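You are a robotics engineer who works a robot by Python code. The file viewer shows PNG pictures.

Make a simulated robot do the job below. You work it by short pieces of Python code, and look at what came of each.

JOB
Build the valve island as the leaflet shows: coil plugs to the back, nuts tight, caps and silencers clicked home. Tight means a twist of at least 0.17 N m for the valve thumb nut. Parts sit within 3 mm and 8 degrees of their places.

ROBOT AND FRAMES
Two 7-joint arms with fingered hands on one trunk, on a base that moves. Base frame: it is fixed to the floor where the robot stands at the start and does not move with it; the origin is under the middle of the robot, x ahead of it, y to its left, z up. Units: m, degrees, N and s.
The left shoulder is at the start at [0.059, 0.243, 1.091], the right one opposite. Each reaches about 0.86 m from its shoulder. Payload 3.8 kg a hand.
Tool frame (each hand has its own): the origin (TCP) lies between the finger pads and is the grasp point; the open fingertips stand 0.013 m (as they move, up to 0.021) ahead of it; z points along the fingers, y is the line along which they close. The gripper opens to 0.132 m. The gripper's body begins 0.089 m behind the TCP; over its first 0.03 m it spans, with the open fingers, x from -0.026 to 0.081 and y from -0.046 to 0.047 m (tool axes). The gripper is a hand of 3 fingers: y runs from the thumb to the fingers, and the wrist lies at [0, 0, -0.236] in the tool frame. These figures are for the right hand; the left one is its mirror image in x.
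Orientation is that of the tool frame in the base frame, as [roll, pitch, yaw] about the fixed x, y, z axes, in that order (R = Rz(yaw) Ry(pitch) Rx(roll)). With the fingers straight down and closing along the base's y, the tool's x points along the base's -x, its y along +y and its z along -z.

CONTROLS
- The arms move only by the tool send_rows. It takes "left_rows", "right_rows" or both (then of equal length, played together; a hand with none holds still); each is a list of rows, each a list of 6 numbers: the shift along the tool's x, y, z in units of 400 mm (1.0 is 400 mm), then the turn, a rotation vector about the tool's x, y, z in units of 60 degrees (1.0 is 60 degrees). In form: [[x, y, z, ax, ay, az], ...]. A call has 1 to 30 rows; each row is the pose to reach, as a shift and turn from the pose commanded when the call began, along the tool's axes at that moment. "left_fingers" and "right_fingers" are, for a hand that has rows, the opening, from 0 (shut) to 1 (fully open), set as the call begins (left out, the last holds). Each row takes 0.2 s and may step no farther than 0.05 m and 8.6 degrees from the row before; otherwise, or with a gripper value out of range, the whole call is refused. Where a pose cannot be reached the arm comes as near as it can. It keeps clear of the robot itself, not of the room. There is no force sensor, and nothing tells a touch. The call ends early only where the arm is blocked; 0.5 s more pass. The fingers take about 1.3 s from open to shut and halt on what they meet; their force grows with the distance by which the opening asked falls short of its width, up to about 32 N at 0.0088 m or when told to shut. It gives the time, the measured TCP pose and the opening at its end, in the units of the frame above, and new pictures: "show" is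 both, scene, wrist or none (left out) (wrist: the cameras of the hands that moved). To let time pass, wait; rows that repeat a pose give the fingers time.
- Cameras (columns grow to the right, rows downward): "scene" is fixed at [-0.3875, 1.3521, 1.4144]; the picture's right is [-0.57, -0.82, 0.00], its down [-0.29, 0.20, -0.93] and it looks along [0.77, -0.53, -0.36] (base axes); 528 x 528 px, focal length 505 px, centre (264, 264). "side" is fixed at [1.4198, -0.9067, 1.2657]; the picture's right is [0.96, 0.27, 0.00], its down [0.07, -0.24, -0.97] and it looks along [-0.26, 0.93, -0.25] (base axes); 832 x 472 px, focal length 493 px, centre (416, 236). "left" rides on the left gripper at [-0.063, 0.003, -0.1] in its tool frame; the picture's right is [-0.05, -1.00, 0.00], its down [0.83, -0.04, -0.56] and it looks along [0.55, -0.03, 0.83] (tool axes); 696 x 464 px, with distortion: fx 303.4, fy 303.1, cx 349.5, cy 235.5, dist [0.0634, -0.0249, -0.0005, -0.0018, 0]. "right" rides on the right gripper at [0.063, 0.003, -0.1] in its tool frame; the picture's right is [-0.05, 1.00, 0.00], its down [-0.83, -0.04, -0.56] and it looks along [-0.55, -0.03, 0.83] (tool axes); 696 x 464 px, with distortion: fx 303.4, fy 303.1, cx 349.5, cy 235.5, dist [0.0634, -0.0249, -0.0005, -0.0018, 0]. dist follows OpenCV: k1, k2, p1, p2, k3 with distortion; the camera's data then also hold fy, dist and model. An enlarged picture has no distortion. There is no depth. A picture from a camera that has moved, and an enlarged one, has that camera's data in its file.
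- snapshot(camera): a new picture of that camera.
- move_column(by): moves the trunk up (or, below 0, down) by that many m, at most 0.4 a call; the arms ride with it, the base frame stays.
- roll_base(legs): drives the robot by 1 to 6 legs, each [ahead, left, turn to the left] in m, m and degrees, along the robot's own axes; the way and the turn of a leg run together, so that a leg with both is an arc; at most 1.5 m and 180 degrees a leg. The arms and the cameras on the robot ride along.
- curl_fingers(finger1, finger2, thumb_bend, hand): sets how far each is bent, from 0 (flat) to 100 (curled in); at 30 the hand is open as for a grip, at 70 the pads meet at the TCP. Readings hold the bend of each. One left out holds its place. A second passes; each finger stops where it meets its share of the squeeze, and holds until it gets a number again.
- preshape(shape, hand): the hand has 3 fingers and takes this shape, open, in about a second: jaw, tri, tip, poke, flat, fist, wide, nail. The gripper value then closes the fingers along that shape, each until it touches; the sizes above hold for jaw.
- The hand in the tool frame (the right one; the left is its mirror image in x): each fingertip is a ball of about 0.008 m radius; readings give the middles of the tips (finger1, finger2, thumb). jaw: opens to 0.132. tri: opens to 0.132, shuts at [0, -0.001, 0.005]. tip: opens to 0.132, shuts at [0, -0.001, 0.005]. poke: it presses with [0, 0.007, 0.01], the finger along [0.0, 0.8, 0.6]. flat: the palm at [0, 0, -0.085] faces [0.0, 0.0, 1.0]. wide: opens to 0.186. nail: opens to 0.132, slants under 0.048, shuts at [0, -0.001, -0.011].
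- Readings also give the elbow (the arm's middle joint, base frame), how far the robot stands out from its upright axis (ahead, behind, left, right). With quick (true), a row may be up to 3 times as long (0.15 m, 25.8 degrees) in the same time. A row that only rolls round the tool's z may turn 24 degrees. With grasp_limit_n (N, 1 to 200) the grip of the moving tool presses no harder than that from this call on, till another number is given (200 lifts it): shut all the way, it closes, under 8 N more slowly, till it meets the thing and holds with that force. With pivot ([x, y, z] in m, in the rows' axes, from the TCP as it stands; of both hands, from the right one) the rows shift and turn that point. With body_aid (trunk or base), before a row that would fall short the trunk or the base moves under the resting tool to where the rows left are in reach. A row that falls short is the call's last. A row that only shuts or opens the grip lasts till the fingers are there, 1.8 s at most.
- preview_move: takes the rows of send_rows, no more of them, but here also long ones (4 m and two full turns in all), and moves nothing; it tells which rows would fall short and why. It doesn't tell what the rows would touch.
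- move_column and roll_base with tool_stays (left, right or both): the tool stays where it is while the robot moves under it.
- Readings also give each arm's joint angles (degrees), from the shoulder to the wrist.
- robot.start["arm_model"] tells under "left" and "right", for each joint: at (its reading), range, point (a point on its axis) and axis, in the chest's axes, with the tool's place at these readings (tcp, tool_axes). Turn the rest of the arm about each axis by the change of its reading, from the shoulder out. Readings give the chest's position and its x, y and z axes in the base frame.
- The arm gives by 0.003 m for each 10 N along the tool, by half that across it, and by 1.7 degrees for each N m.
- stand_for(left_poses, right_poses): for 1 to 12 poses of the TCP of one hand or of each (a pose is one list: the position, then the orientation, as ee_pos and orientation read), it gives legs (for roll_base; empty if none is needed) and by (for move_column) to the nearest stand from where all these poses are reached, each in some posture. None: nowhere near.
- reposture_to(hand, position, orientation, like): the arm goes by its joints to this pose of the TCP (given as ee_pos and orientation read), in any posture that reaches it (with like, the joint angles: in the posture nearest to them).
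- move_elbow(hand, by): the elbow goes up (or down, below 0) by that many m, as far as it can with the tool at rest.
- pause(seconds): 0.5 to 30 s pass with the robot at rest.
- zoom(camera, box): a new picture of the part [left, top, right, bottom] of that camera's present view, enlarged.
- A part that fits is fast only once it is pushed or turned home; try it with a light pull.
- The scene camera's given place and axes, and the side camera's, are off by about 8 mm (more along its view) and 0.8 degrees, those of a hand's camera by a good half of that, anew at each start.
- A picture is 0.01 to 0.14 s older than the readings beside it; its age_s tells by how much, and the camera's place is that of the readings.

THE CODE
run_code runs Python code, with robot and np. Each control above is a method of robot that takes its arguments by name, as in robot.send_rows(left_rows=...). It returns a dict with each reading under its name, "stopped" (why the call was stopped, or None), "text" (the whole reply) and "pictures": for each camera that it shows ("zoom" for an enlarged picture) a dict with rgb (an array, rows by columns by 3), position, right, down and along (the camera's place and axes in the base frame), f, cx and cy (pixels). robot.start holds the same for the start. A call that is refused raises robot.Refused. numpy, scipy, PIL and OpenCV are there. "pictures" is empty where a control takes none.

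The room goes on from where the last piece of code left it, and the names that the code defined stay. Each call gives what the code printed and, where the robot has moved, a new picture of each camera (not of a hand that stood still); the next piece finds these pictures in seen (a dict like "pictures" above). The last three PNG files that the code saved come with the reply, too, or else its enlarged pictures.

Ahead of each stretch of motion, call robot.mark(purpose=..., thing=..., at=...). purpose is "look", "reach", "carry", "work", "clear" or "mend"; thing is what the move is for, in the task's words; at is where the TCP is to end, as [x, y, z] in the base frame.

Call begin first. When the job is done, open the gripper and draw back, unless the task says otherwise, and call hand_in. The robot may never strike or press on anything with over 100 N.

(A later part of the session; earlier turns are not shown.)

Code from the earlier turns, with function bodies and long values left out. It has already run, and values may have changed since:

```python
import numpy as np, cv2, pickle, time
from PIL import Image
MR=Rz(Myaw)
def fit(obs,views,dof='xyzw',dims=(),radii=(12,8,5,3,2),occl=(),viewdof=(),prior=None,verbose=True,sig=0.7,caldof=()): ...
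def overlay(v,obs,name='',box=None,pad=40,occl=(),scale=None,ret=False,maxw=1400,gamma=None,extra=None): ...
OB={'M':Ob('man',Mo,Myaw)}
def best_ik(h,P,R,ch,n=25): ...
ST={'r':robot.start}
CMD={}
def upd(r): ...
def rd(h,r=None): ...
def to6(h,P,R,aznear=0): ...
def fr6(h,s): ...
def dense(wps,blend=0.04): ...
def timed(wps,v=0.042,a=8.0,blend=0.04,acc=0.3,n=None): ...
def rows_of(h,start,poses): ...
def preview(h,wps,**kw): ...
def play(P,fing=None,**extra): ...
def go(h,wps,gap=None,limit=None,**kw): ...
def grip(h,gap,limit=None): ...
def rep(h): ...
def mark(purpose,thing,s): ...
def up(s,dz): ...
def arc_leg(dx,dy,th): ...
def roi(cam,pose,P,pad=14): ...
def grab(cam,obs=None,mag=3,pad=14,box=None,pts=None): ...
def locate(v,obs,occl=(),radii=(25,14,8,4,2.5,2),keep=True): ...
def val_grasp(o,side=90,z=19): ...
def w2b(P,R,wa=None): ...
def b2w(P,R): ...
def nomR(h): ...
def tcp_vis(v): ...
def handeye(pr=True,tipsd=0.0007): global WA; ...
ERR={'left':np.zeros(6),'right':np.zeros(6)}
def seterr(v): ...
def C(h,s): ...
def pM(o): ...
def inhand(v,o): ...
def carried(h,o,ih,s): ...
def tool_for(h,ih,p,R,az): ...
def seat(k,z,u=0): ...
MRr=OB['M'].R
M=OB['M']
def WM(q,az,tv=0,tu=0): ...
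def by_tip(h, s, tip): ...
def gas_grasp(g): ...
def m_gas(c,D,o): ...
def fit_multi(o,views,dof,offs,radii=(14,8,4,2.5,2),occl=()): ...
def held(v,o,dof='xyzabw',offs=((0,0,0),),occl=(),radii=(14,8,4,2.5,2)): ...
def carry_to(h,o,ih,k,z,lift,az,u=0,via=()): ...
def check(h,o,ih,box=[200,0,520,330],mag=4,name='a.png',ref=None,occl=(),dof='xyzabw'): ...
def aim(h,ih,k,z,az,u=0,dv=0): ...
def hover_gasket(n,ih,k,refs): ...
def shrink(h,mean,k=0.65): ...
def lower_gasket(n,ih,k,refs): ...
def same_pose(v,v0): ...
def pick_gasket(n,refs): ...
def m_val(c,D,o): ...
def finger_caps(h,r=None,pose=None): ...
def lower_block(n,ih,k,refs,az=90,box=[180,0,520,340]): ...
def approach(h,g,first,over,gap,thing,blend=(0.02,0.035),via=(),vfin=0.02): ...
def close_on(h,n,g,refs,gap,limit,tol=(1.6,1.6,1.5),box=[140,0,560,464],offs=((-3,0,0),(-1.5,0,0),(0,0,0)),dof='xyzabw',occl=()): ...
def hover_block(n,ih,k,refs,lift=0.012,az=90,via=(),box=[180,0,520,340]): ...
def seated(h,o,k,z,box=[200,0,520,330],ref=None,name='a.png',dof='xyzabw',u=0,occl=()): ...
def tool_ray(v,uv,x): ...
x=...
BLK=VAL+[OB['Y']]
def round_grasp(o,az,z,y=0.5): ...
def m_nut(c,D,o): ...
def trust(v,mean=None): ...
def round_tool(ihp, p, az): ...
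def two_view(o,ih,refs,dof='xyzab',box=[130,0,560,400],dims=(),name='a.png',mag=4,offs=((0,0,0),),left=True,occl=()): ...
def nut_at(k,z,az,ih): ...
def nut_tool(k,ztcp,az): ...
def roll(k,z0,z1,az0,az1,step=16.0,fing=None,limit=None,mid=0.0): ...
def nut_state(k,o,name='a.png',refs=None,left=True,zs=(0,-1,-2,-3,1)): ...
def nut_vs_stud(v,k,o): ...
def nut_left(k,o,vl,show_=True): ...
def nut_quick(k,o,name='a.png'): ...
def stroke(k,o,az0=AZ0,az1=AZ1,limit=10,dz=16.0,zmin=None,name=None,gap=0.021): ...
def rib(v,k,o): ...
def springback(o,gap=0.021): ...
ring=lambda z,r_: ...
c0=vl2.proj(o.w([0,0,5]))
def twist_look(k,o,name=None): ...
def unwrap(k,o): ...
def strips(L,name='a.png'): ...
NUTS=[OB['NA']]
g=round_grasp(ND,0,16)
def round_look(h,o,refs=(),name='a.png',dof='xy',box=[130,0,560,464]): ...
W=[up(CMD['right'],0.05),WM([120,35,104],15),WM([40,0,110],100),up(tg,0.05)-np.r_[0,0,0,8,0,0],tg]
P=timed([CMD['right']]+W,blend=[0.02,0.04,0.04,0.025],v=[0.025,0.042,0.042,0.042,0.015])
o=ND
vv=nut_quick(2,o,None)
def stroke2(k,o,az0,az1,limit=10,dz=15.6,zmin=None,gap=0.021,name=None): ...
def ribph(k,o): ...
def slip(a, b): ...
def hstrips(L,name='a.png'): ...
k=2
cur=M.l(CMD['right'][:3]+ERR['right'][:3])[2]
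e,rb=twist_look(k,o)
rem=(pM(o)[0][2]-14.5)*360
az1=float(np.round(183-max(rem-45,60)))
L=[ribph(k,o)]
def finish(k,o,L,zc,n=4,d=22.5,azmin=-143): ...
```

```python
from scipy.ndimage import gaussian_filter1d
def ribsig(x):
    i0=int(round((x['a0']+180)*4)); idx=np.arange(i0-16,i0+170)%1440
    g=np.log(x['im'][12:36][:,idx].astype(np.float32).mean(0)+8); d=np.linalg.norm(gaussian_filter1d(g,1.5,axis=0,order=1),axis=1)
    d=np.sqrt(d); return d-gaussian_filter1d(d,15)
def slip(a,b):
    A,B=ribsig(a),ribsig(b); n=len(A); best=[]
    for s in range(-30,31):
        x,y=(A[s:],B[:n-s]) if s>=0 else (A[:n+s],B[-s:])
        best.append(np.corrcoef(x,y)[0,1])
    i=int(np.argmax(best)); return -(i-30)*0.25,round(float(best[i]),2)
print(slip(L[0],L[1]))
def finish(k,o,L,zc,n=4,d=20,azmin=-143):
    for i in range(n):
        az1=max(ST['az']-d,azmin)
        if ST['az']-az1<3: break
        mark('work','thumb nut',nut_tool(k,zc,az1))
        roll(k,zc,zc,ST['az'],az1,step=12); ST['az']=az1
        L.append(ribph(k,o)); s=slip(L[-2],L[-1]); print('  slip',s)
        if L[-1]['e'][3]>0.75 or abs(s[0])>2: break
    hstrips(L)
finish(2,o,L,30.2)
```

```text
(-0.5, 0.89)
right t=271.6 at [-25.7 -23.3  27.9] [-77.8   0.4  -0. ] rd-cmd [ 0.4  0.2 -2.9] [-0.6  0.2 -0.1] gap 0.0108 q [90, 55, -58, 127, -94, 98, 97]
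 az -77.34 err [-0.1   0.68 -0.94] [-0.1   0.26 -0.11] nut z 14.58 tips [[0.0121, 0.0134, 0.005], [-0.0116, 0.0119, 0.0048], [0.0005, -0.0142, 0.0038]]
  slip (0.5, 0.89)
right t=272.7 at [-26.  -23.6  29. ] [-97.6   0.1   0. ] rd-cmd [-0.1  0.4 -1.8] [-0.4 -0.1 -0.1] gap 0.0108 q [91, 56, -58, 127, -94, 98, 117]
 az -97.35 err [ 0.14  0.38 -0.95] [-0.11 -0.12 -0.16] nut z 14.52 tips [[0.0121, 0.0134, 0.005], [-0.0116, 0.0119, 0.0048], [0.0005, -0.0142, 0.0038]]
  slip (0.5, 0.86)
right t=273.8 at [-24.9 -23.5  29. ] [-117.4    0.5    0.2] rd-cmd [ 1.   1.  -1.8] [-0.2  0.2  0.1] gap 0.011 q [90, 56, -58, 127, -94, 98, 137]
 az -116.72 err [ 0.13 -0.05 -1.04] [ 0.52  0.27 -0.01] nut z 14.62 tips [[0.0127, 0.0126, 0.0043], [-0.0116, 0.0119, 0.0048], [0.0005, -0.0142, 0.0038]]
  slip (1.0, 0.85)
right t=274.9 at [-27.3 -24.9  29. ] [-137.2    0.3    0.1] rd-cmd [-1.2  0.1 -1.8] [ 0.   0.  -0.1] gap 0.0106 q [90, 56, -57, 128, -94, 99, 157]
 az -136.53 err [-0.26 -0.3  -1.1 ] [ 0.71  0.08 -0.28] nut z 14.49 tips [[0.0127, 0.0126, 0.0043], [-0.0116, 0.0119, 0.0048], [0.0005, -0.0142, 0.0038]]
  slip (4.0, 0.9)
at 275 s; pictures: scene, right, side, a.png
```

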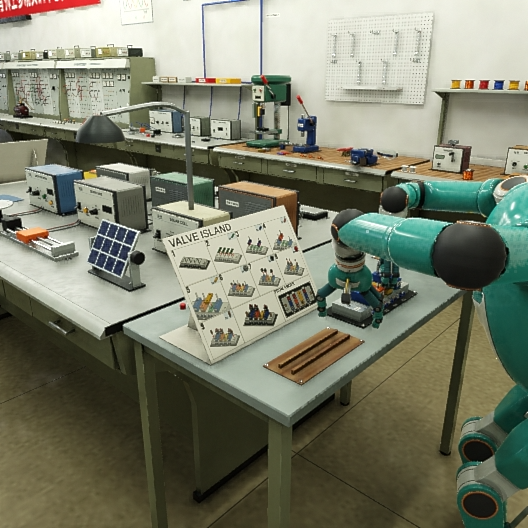

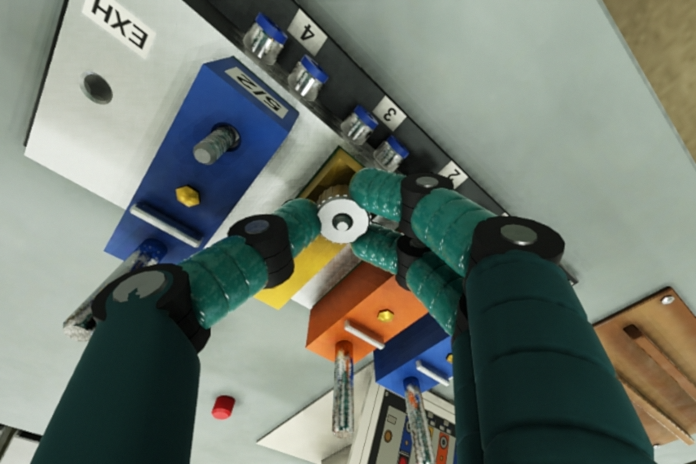

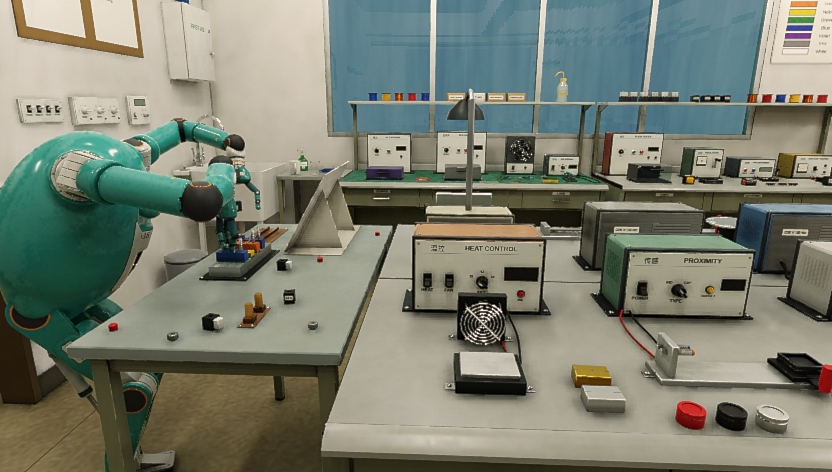

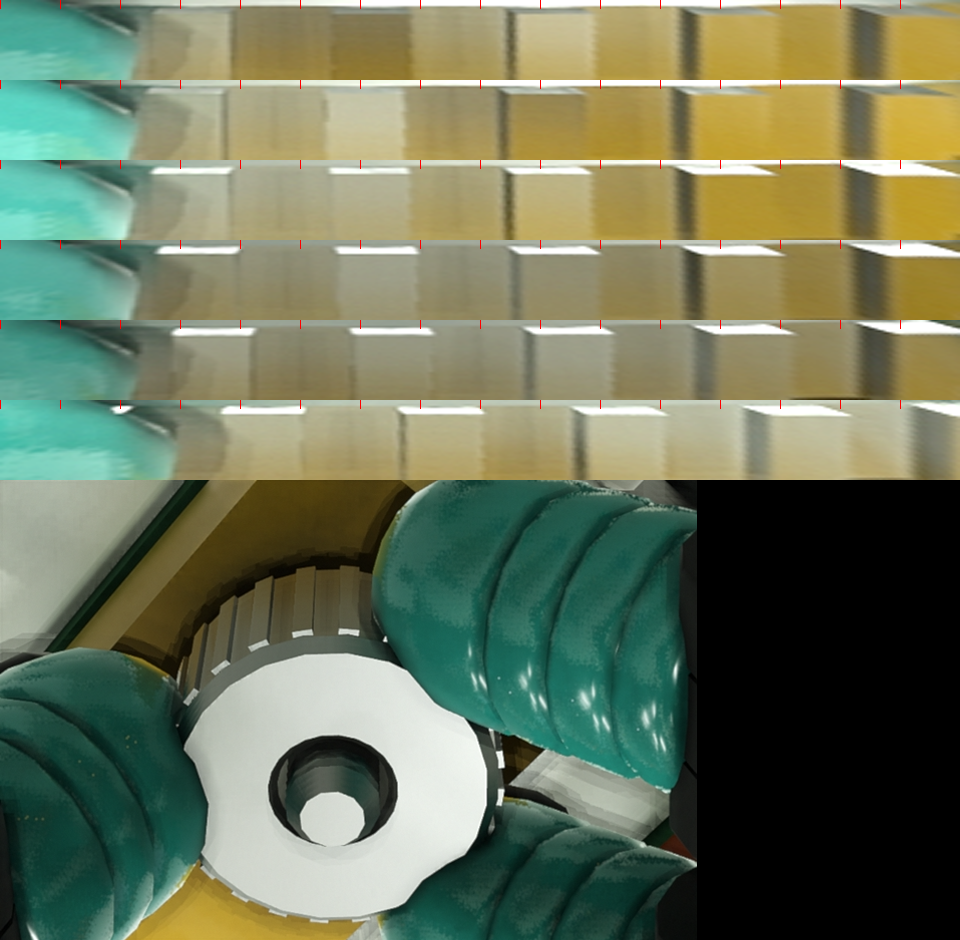

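```python
roll(2,30.2,30.2,ST['az'],ST['az']-7.5,step=8,fing=0,limit=32); ST['az']-=7.5
L.append(ribph(2,o)); print(slip(L[-2],L[-1])); hstrips(L[-3:])
```

```text
right t=275.7 at [-27.4 -25.3  28.5] [-144.8    0.2    0.2] rd-cmd [-1.2 -0.2 -2.3] [-0.1 -0.   0.1] gap 0.0114 q [90, 55, -57, 127, -94, 99, 164]
 az -144.36 err [-0.22 -0.56 -1.56] [0.38 0.06 0.05] nut z 14.55 tips [[0.0126, 0.0119, 0.005], [-0.0116, 0.0119, 0.0048], [0.0005, -0.0142, 0.0038]]
(0.25, 0.96)
at 276 s; pictures: scene, right, side, a.png
```

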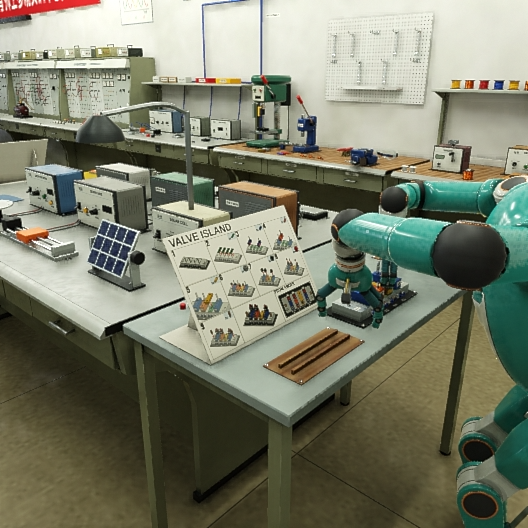

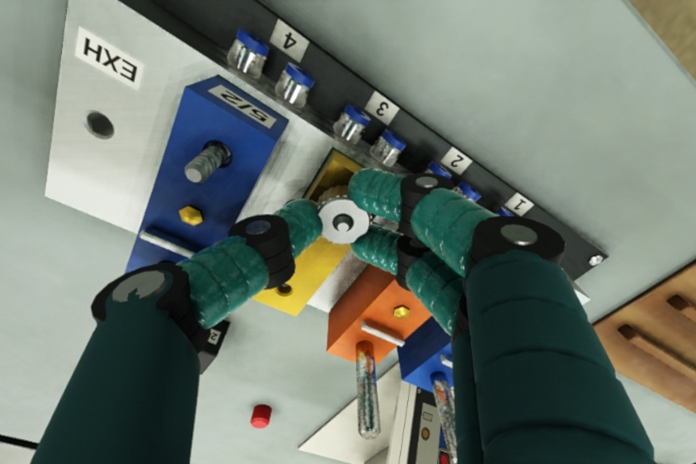

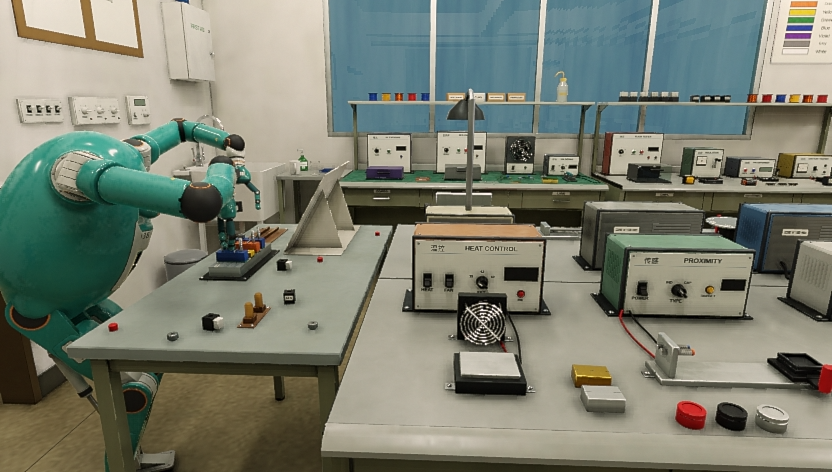

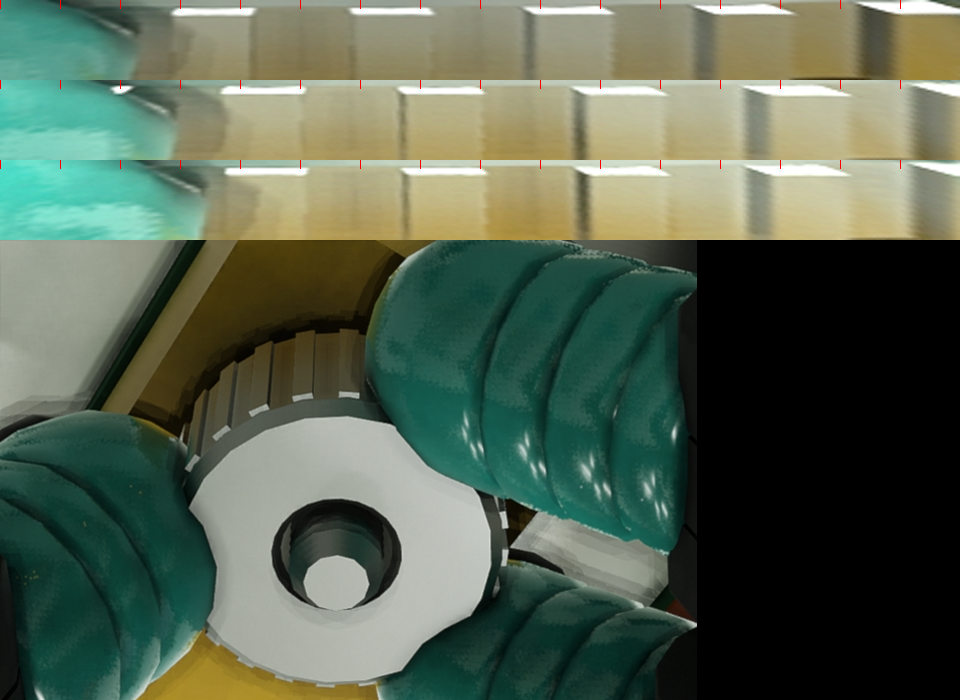

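```python
ERR['right'][:3]=MR@np.array([-0.3,-0.2,-0.6])/1000
cur=M.l(CMD['right'][:3]+ERR['right'][:3])[2]
mark('work','thumb nut',nut_tool(2,30.2,-110))
roll(2,cur,30.3,ST['az'],-75,step=20,fing=0.019); ST['az']=-75
grip('right',0,limit=32)
L=[ribph(2,o)]; tot=0
for i in range(6):
    az1=ST['az']-11
    roll(2,30.3,30.3,ST['az'],az1,step=11); ST['az']=az1
    L.append(ribph(2,o)); s=slip(L[-2],L[-1]); ds=(s[0]+2)%15-2; tot+=ds; print('  slip',s,'total',tot)
    if tot>8.5: break
hstrips(L)
```

```text
right t=277.3 at [-27.4 -23.1  29.7] [-74.7   0.4   0.3] rd-cmd [-1.   0.1 -1.5] [0.  0.2 0.2] gap 0.0177 q [91, 56, -58, 127, -94, 98, 94]
right t=278.2 at [-27.2 -23.5  29.1] [-74.7   0.2   0.1] rd-cmd [-0.8 -0.4 -2.1] [ 0.  -0.1 -0. ] gap 0.0135 q [91, 56, -58, 127, -94, 98, 94]
 az -74.82 err [-0.1  -0.09 -0.63] [-0.08  0.1   0.09] nut z 14.47 tips [[0.0118, 0.0121, 0.0048], [-0.0112, 0.0112, 0.0047], [0.0004, -0.0142, 0.0026]]
right t=279.9 at [-27.  -23.9  29.4] [-85.6   0.4   0.1] rd-cmd [-0.7 -0.5 -1.8] [0.1 0.1 0. ] gap 0.0135 q [91, 56, -58, 127, -94, 98, 105]
 az -85.81 err [-0.03 -0.15 -0.65] [-0.06  0.31 -0.05] nut z 14.56 tips [[0.0118, 0.0121, 0.0048], [-0.0112, 0.0112, 0.0047], [0.0004, -0.0142, 0.0026]]
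  slip (7.25, 0.9) total 7.25
right t=280.8 at [-26.9 -24.1  29.4] [-96.4   0.2   0.3] rd-cmd [-0.7 -0.4 -1.8] [ 0.3 -0.1  0.2] gap 0.0135 q [90, 55, -58, 127, -94, 98, 116]
 az -95.64 err [-0.08 -0.1  -0.42] [ 1.1  -0.02 -0.06] nut z 14.45 tips [[0.0118, 0.0121, 0.0048], [-0.0112, 0.0112, 0.0047], [0.0004, -0.0142, 0.0026]]
  slip (1.75, 0.95) total 9.0
at 281 s; pictures: scene, right, side, a.png
```

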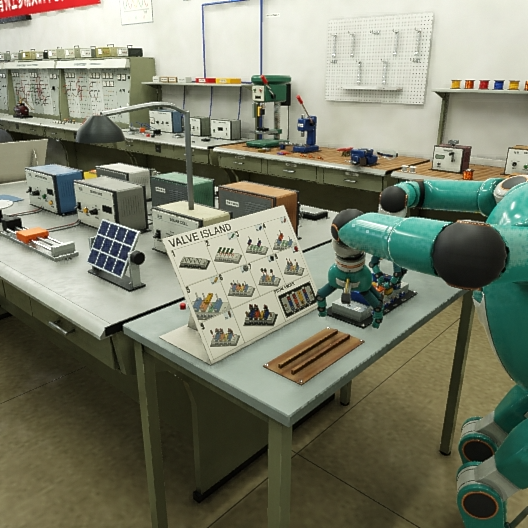

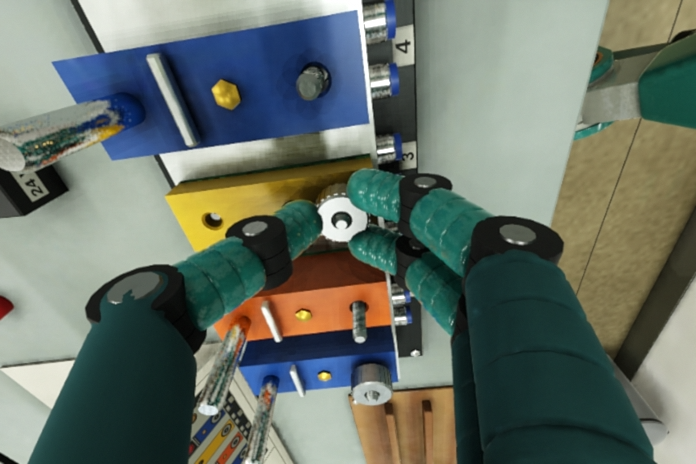

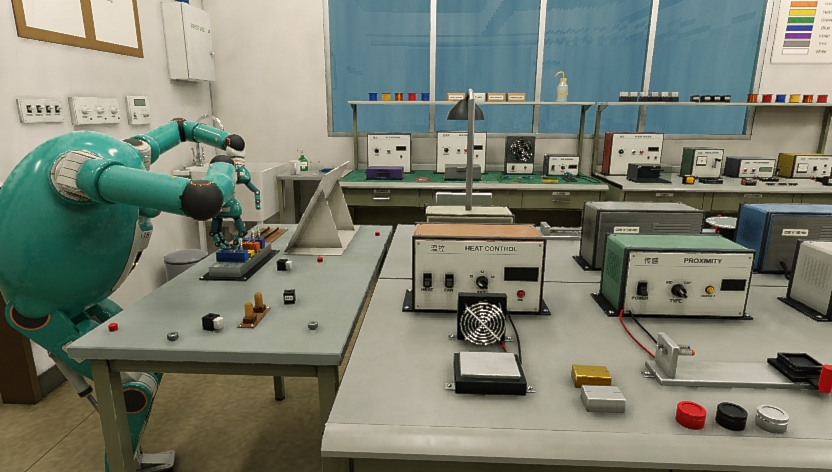

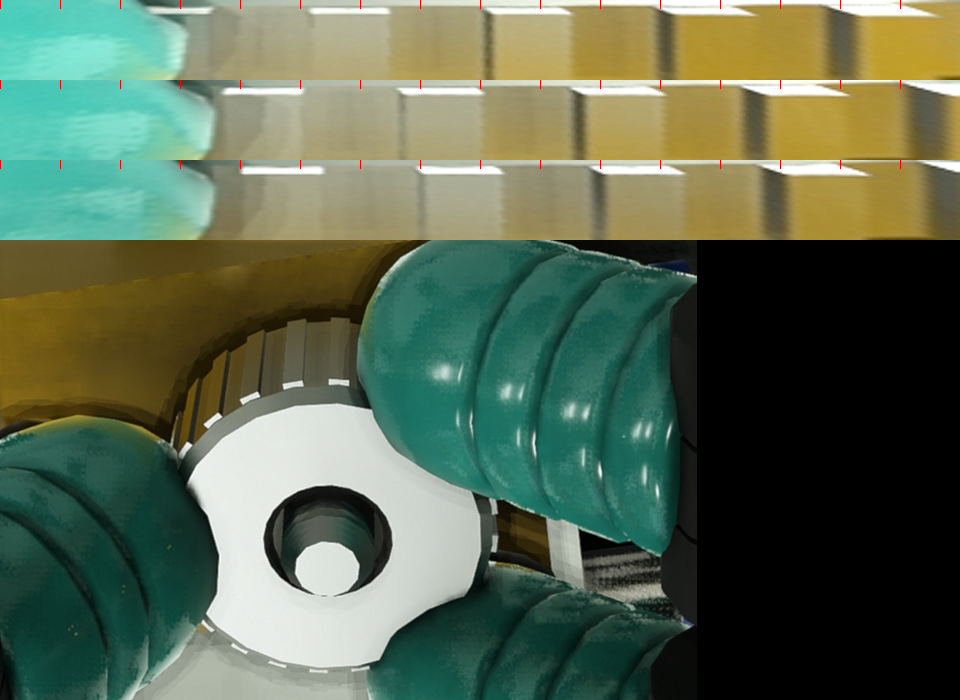

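```python
L=[ribph(2,o)]
for i in range(4):
    az1=ST['az']-11.5
    roll(2,30.3,30.3,ST['az'],az1,step=12); ST['az']=az1
    L.append(ribph(2,o)); s=slip(L[-2],L[-1]); ds=(s[0]+2)%15-2; print('  slip',s,'nut turned',round(L[-2]['a0']-L[-1]['a0']-ds,1))
    if ds>7.5: break
hstrips(L)
```

```text
az -95.64 err [-0.09 -0.1  -0.42] [ 1.1  -0.02 -0.05] nut z 14.53 tips [[0.0118, 0.0121, 0.0048], [-0.0112, 0.0112, 0.0047], [0.0004, -0.0142, 0.0026]]
right t=281.6 at [-27.6 -25.2  29.3] [-107.8    0.     0.2] rd-cmd [-1.3 -1.2 -1.9] [ 0.4 -0.2  0.1] gap 0.0134 q [90, 55, -57, 127, -94, 99, 127]
 az -106.94 err [-0.11 -0.22 -0.42] [ 1.3  -0.05  0.11] nut z 14.43 tips [[0.0118, 0.0121, 0.0048], [-0.0112, 0.0112, 0.0047], [0.0004, -0.0142, 0.0026]]
  slip (2.5, 0.89) nut turned 8.4
right t=282.4 at [-27.4 -24.2  29.5] [-119.4    0.3    0.2] rd-cmd [-1.2  0.1 -1.7] [0.3 0.  0.1] gap 0.0134 q [91, 56, -58, 127, -94, 98, 139]
 az -118.36 err [-0.24 -0.39 -0.49] [ 1.38 -0.    0.09] nut z 14.51 tips [[0.0115, 0.0107, 0.0054], [-0.0112, 0.0112, 0.0047], [0.0004, -0.0142, 0.0026]]
  slip (2.25, 0.88) nut turned 9.3
right t=283.4 at [-28.2 -26.6  29.2] [-131.1    0.3    0.2] rd-cmd [-1.8 -2.  -2. ] [0.1 0.1 0.1] gap 0.0132 q [90, 56, -58, 128, -94, 98, 151]
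 az -130.95 err [-1.5  -1.79 -0.52] [ 0.29 -0.04 -0.09] nut z 14.52 tips [[0.0124, 0.0085, 0.0038], [-0.012, 0.0129, 0.0051], [0.0004, -0.0142, 0.0026]]
  slip (-2.5, 0.59) nut turned 0.2
at 283 s; pictures: scene, right, side, a.png
```

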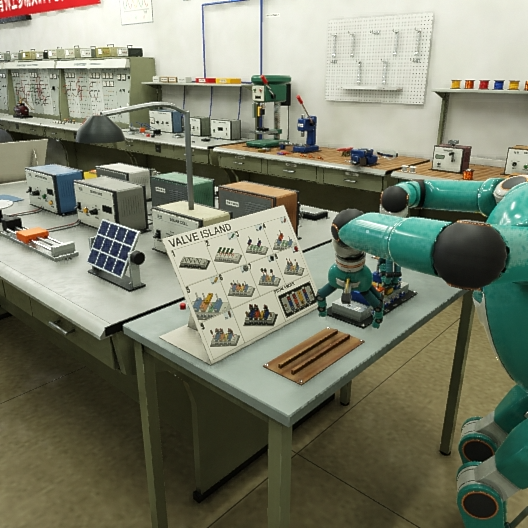

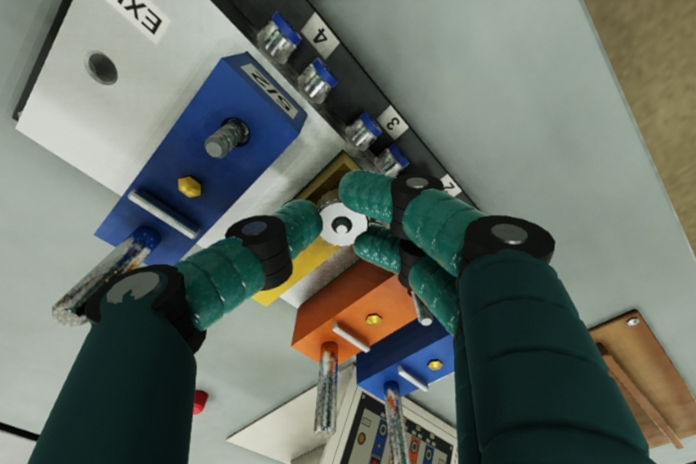

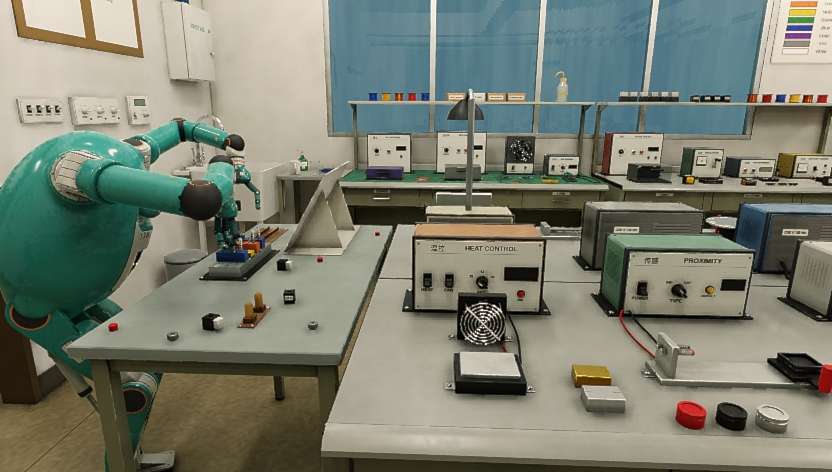

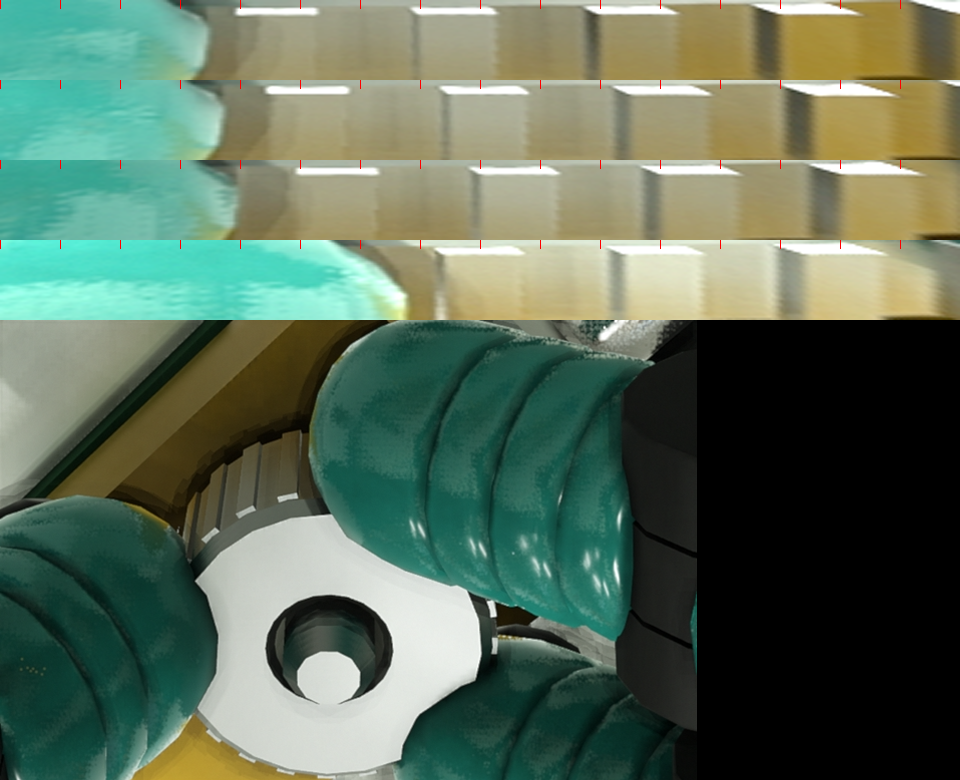

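```python
mark('clear','thumb nut',up(CMD['right'],0.04))
grip('right',0.019)
x=ribph(2,o); o.p=seat(2,14.5,-28); NUTS.append(o); Y.o['nut']=True; M.o['nut']=(0,2)
ERR['right']=np.r_[MR@np.array([-0.6,-0.1,-0.1])/1000,0,0,0.05]
NB=OB['NB']; g=round_grasp(NB,25,15.8)
c0=CMD['right'].copy()
W=[up(c0,0.045),WM([-18,-100,102],-102),WM([42,-455,75],12),up(C('right',g),0.04),C('right',g)]
bl=[0.015,0.04,0.06,0.025]; vv=[0.02,0.042,0.042,0.042,0.02]
preview('right',W,blend=bl)
P=timed([CMD['right']]+W,blend=bl,v=vv)
print(np.round(np.c_[[M.l(p[:3]) for p in P],P[:,3]],0)); hstrips([x])
```

```text
right t=284.5 at [-27.1 -24.1  30.6] [-131.3    0.4   -0. ] rd-cmd [-0.7  0.5 -0.6] [-0.1  0.2 -0.1] gap 0.0187 q [90, 56, -58, 127, -94, 98, 151]
 az -131.3 err [-1.35 -0.17  0.63] [-0.06  0.12 -0.09] nut z 14.53 tips [[0.0116, 0.0125, 0.0041], [-0.0116, 0.0152, 0.0045], [-0.0004, -0.0182, 0.0029]]
Traceback (most recent call last):
  File "code114", line 3, in <module>
    x=ribph(2,o); o.p=seat(2,14.5,-28); NUTS.append(o); Y.o['nut']=True; M.o['nut']=(0,2)
                                                        ^
NameError: name 'Y' is not defined
at 284 s; pictures: scene, right, side, 1424_zoom.png, 1425_zoom.png, 1427_zoom.png
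```

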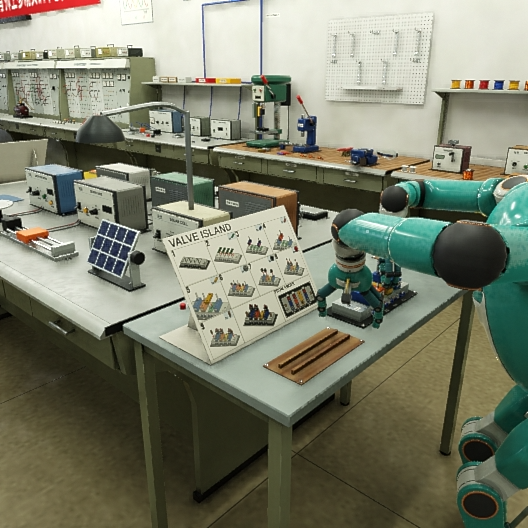

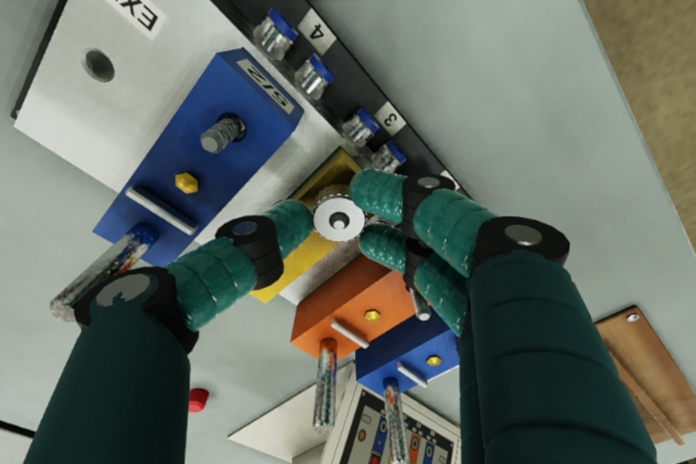

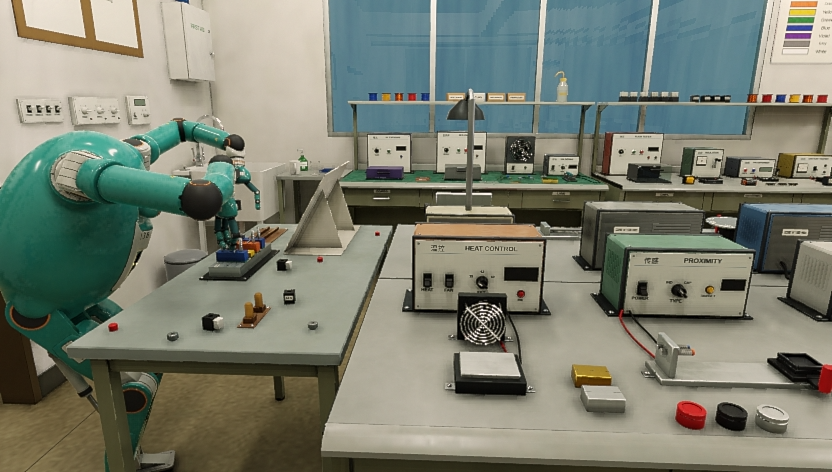

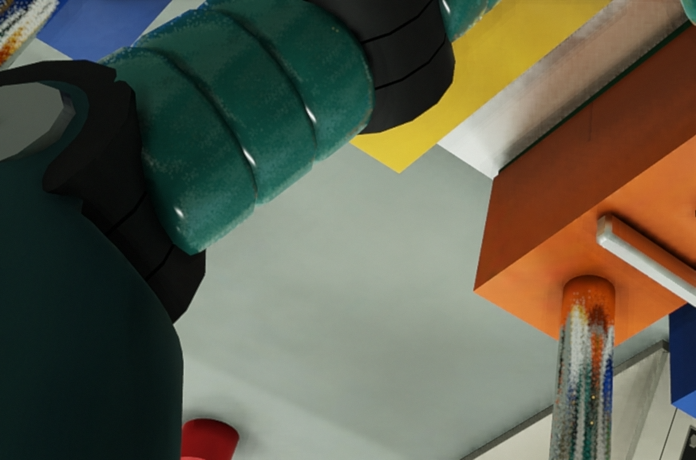

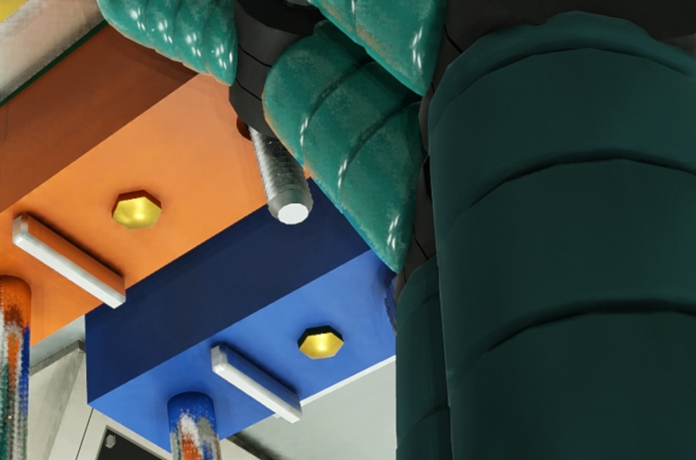

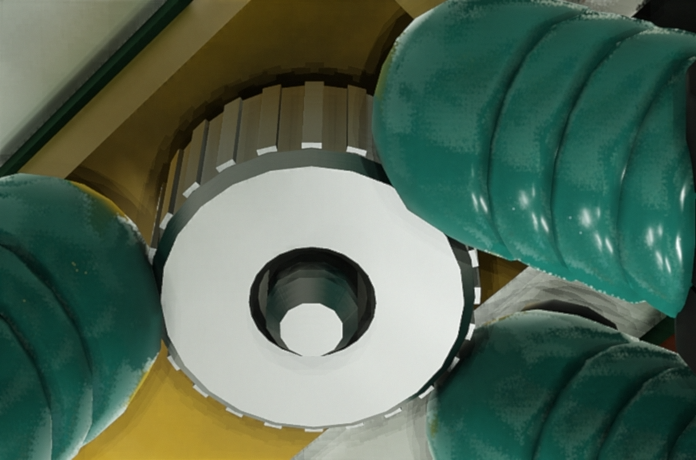

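```python
BLK[3].o['nut']=True; M.o['nut']=(0,2)
ERR['right']=np.r_[MR@np.array([-0.6,-0.1,-0.1])/1000,0,0,0.05]
NB=OB['NB']; g=round_grasp(NB,25,15.8)
c0=CMD['right'].copy()
W=[up(c0,0.05),WM([-18,-100,104],-102),WM([42,-455,75],12),up(C('right',g),0.04),C('right',g)]
bl=[0.015,0.04,0.06,0.025]; vv=[0.03,0.042,0.042,0.042,0.02]
P=timed([CMD['right']]+W,blend=bl,v=vv)
print(np.round(np.c_[[M.l(p[:3]) for p in P],P[:,3]],0)[:10])
r=preview('right',W,blend=bl)
print(r)
```

```text
[[ -26.  -24.   37. -131.]
 [ -26.  -24.   55. -131.]
 [ -26.  -30.   81. -129.]
 [ -24.  -49.   88. -122.]
 [ -21.  -69.   95. -114.]
 [ -19.  -91.   99. -106.]
 [ -16. -113.  101.  -98.]
 [ -12. -136.  101.  -90.]
 [  -8. -161.   99.  -82.]
 [  -4. -186.   97.  -74.]]
right 25 every row is in reach
right fingertips at the last pose, as now bent (base frame): [[0.699, -0.135, 0.812], [0.681, -0.151, 0.811], [0.671, -0.118, 0.813]]
{'stopped': None, 'text': 'every row is in reach\nright fingertips at the last pose, as now bent (base frame): [[0.699, -0.135, 0.812], [0.681, -0.151, 0.811], [0.671, -0.118, 0.813]]', 'every row is in reach': '', 'right fingertips at the last pose, as now bent (base frame)': [[0.699, -0.135, 0.812], [0.681, -0.151, 0.811], [0.671, -0.118, 0.813]], 'pictures': {}}
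at 284 s; pictures: scene, side
```

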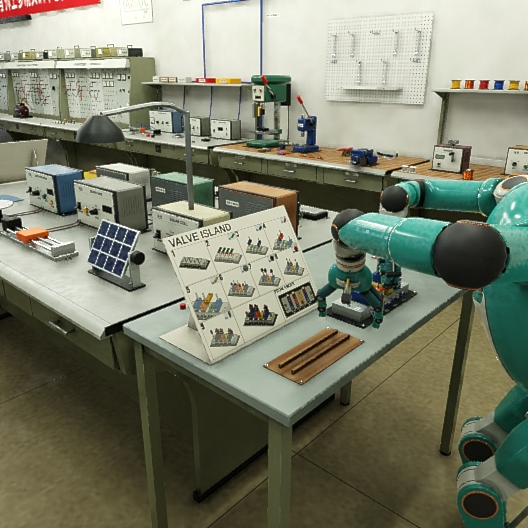

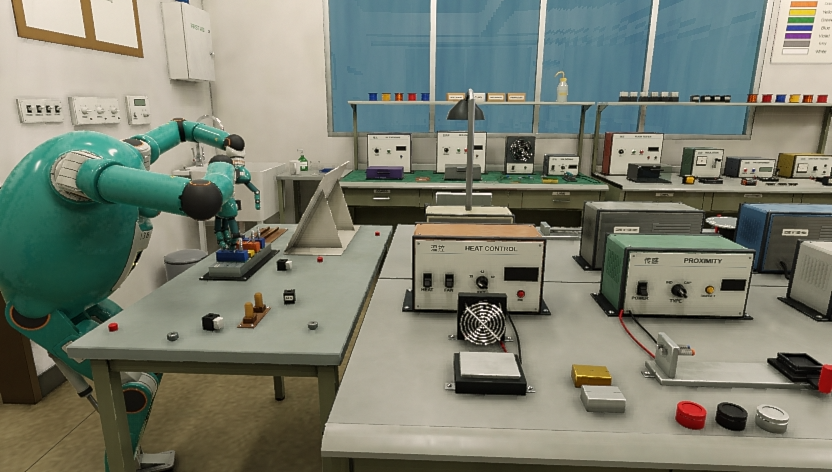

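```python
mark('reach','thumb nut',g)
go('right',W,gap=0.031,blend=bl,v=vv)
w,c,ih,s=round_look('right',NB,[])
```

```text
right t=290.6 at [  48.9 -508.2  -19. ] [24.9 -0.  -0.1] rd-cmd [-3.4  0.7 -1.5] [-0.1 -0.  -0.1] gap 0.0309 q [67, 126, -84, 108, -67, 50, -103]
fit n 85 inl 0.85 med 0.56 {}
 part [51.76, -509.86, -33.74] in hand [ 1.51  1.4  16.51] tcp [  49.76 -509.21  -17.24] err [-2.   -0.35  0.6 ] [-0.15 -0.01 -0.12] tips [[0.0113, 0.0236, 0.0057], [-0.0112, 0.0226, 0.0046], [-0.0002, -0.024, 0.0036]]
at 291 s; pictures: scene, right, side, a.png
```

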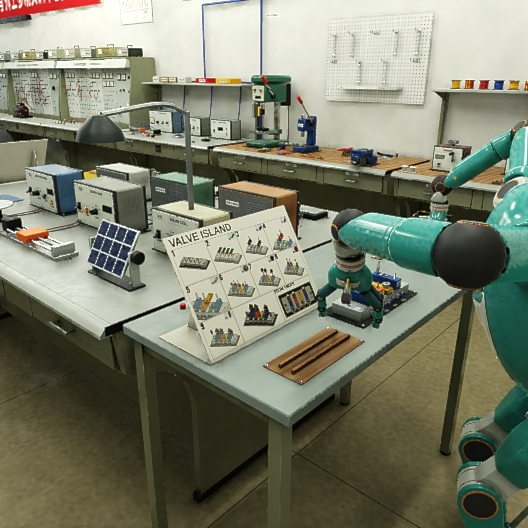

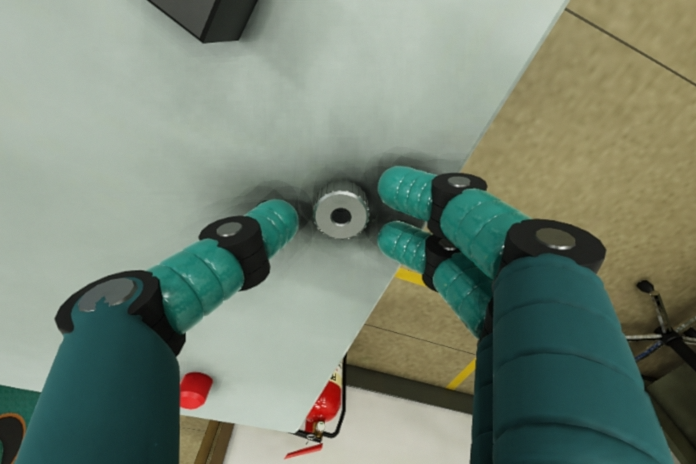

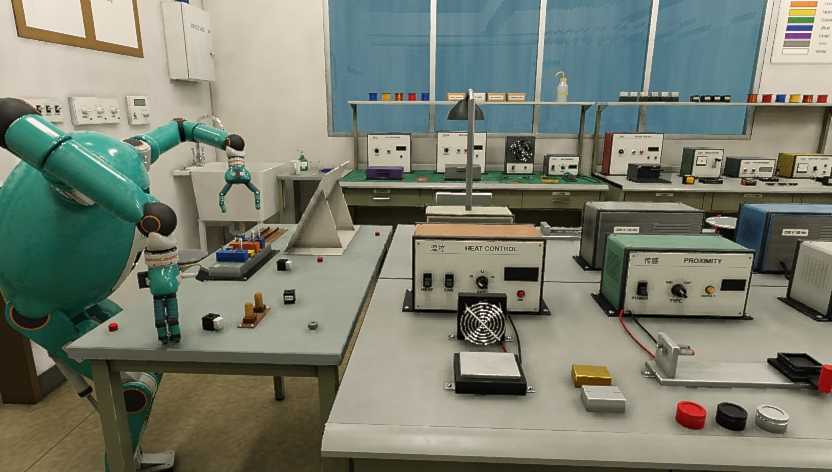

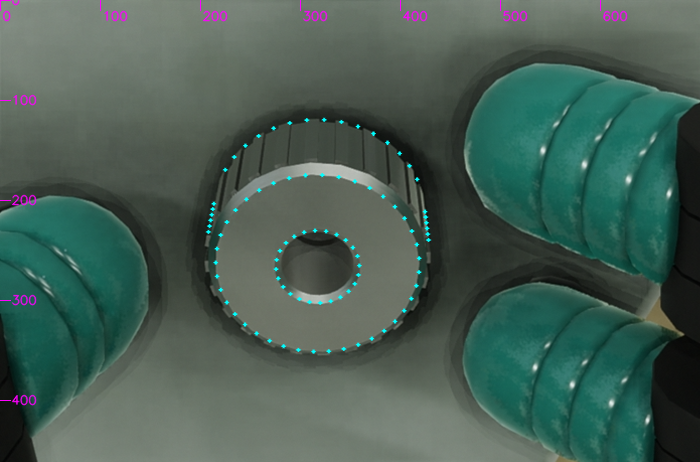

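```python
NB.p=c.p.copy()
grip('right',0,limit=8)
w0=w
w=grab('right',box=[262,150,436,266],mag=4); same_pose(w,w0); c=NB.copy(); ih=held(w,c,'xyz',radii=(14,8,4,2.5,2)); overlay(w,[c],'a.png',box=[0,0,9999,9999],scale=1)
ERR['right']=np.r_[MR@np.array([-0.8,-0.3,0.0])/1000,0,0,0.05]
tg=nut_at(3,50,174,ih); print(M.l(tg[:3]))
W=[up(CMD['right'],0.04),WM([35,-440,70],40),WM([-22,-150,100],150),up(tg,0.035)-np.r_[0,0,0,3,0,0],tg]
bl=[0.02,0.05,0.04,0.02]; vv=[0.025,0.042,0.042,0.042,0.015]
preview('right',W,blend=bl)
P=timed([CMD['right']]+W,blend=bl,v=vv)
print(np.round(np.c_[[M.l(p[:3]) for p in P],P[:,3]],0)[-10:])
```

```text
right t=291.9 at [  48.9 -508.2  -18.9] [24.9 -0.  -0.1] rd-cmd [-3.4  0.7 -1.4] [-0.1 -0.  -0.1] gap 0.012 q [67, 126, -84, 108, -67, 50, -103]
fit n 72 inl 0.79 med 0.74
 part ([51.87, -510.38, -33.64], [0.0, 0.0, -12.98]) in hand [ 1.39  1.91 16.41] [-179.99   -0.17   37.76]
 tips in part [[16.4, -3.7, 10.3], [-3.8, -17.5, 10.7], [-11.7, 12.6, 12.9]]
[-26.0219 -73.7494  66.4094]
right 24 every row is in reach
right fingertips at the last pose, as now bent (base frame): [[0.495, 0.288, 0.895], [0.519, 0.29, 0.896], [0.511, 0.26, 0.897]]
[[ -10. -213.   93.  126.]
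 [ -14. -193.   96.  134.]
 [ -17. -172.   98.  141.]
 [ -21. -150.   99.  149.]
 [ -23. -125.  100.  157.]
 [ -25.  -99.  101.  164.]
 [ -26.  -81.   98.  169.]
 [ -26.  -74.   86.  172.]
 [ -26.  -74.   72.  173.]
 [ -26.  -74.   66.  174.]]
at 292 s; pictures: scene, right, side, a.png
```

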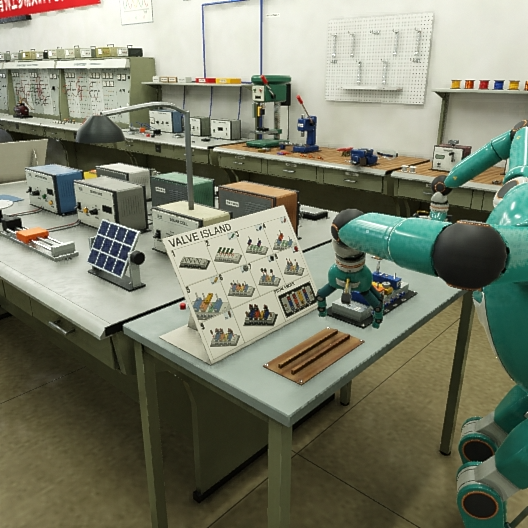

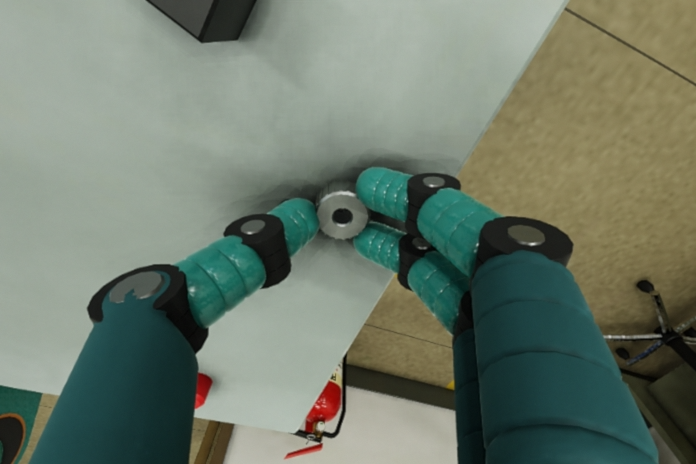

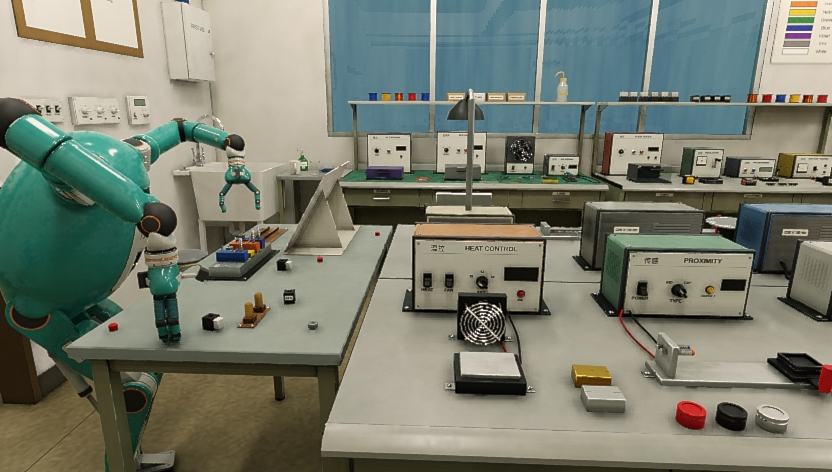

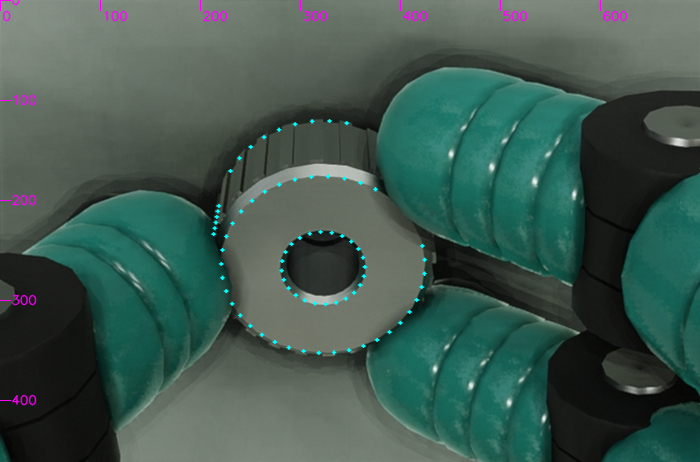

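```python
mark('carry','thumb nut',tg)
go('right',W,blend=bl,v=vv)
o=NB
def hover_nut(o,ih,name='a.png'):
    carried('right',o,ih,CMD['right']+ERR['right'])
    v=grab('right',box=[130,0,560,400],mag=4); trust(v); locate(v,[M]+BLK,occl=[o],radii=(14,8,4,2.5,2)); s=seterr(v); carried('right',o,ih,s)
    a=o.copy(); fit([a],[v],'xyzab',radii=(14,8,4,2.5,2)); print(' free',pM(a),np.round(inhand(v,a)[0]*1000,2))
    o.R=MRr.copy(); fit([o],[v],'xy',radii=(14,8,4,2.5,2)); ih=inhand(v,o); print(' z fixed',pM(o),np.round(ih[0]*1000,2))
    overlay(v,[o,M]+BLK,name,box=[350,350,1350,1200],scale=0.9); return v,ih
v,ih=hover_nut(o,ih)
```

```text
right t=297.3 at [-25.9 -72.7  67.2] [173.7   0.4  -0.2] rd-cmd [0.  1.2 0.5] [-0.3  0.4 -0.1] gap 0.0135 q [95, 68, -57, 133, -85, 95, -156]
fit n 378 inl 0.91 med 0.27 {}
 view shift (M, mm) [-0.87 -0.85 -0.17] rot [ 0.07 -0.02 -0.02] sd [0.08 0.06 0.04]
 tcp(vis) [-25.71 -72.13  67.38] [173.64   0.28  -0.19] err [0.23 1.76 0.63] [-0.36  0.28 -0.14]
fit n 62 inl 0.94 med 0.55 {}
 free ([-26.84, -69.62, 51.53], [-0.7, 2.56, 135.81]) [ 1.37  2.16 15.51]
fit n 51 inl 0.65 med 0.70 {}
 z fixed ([-26.73, -69.58, 50.63], [0.0, 0.0, 0.0]) [ 1.27  2.22 16.41]
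at 297 s; pictures: scene, right, side, a.png
```

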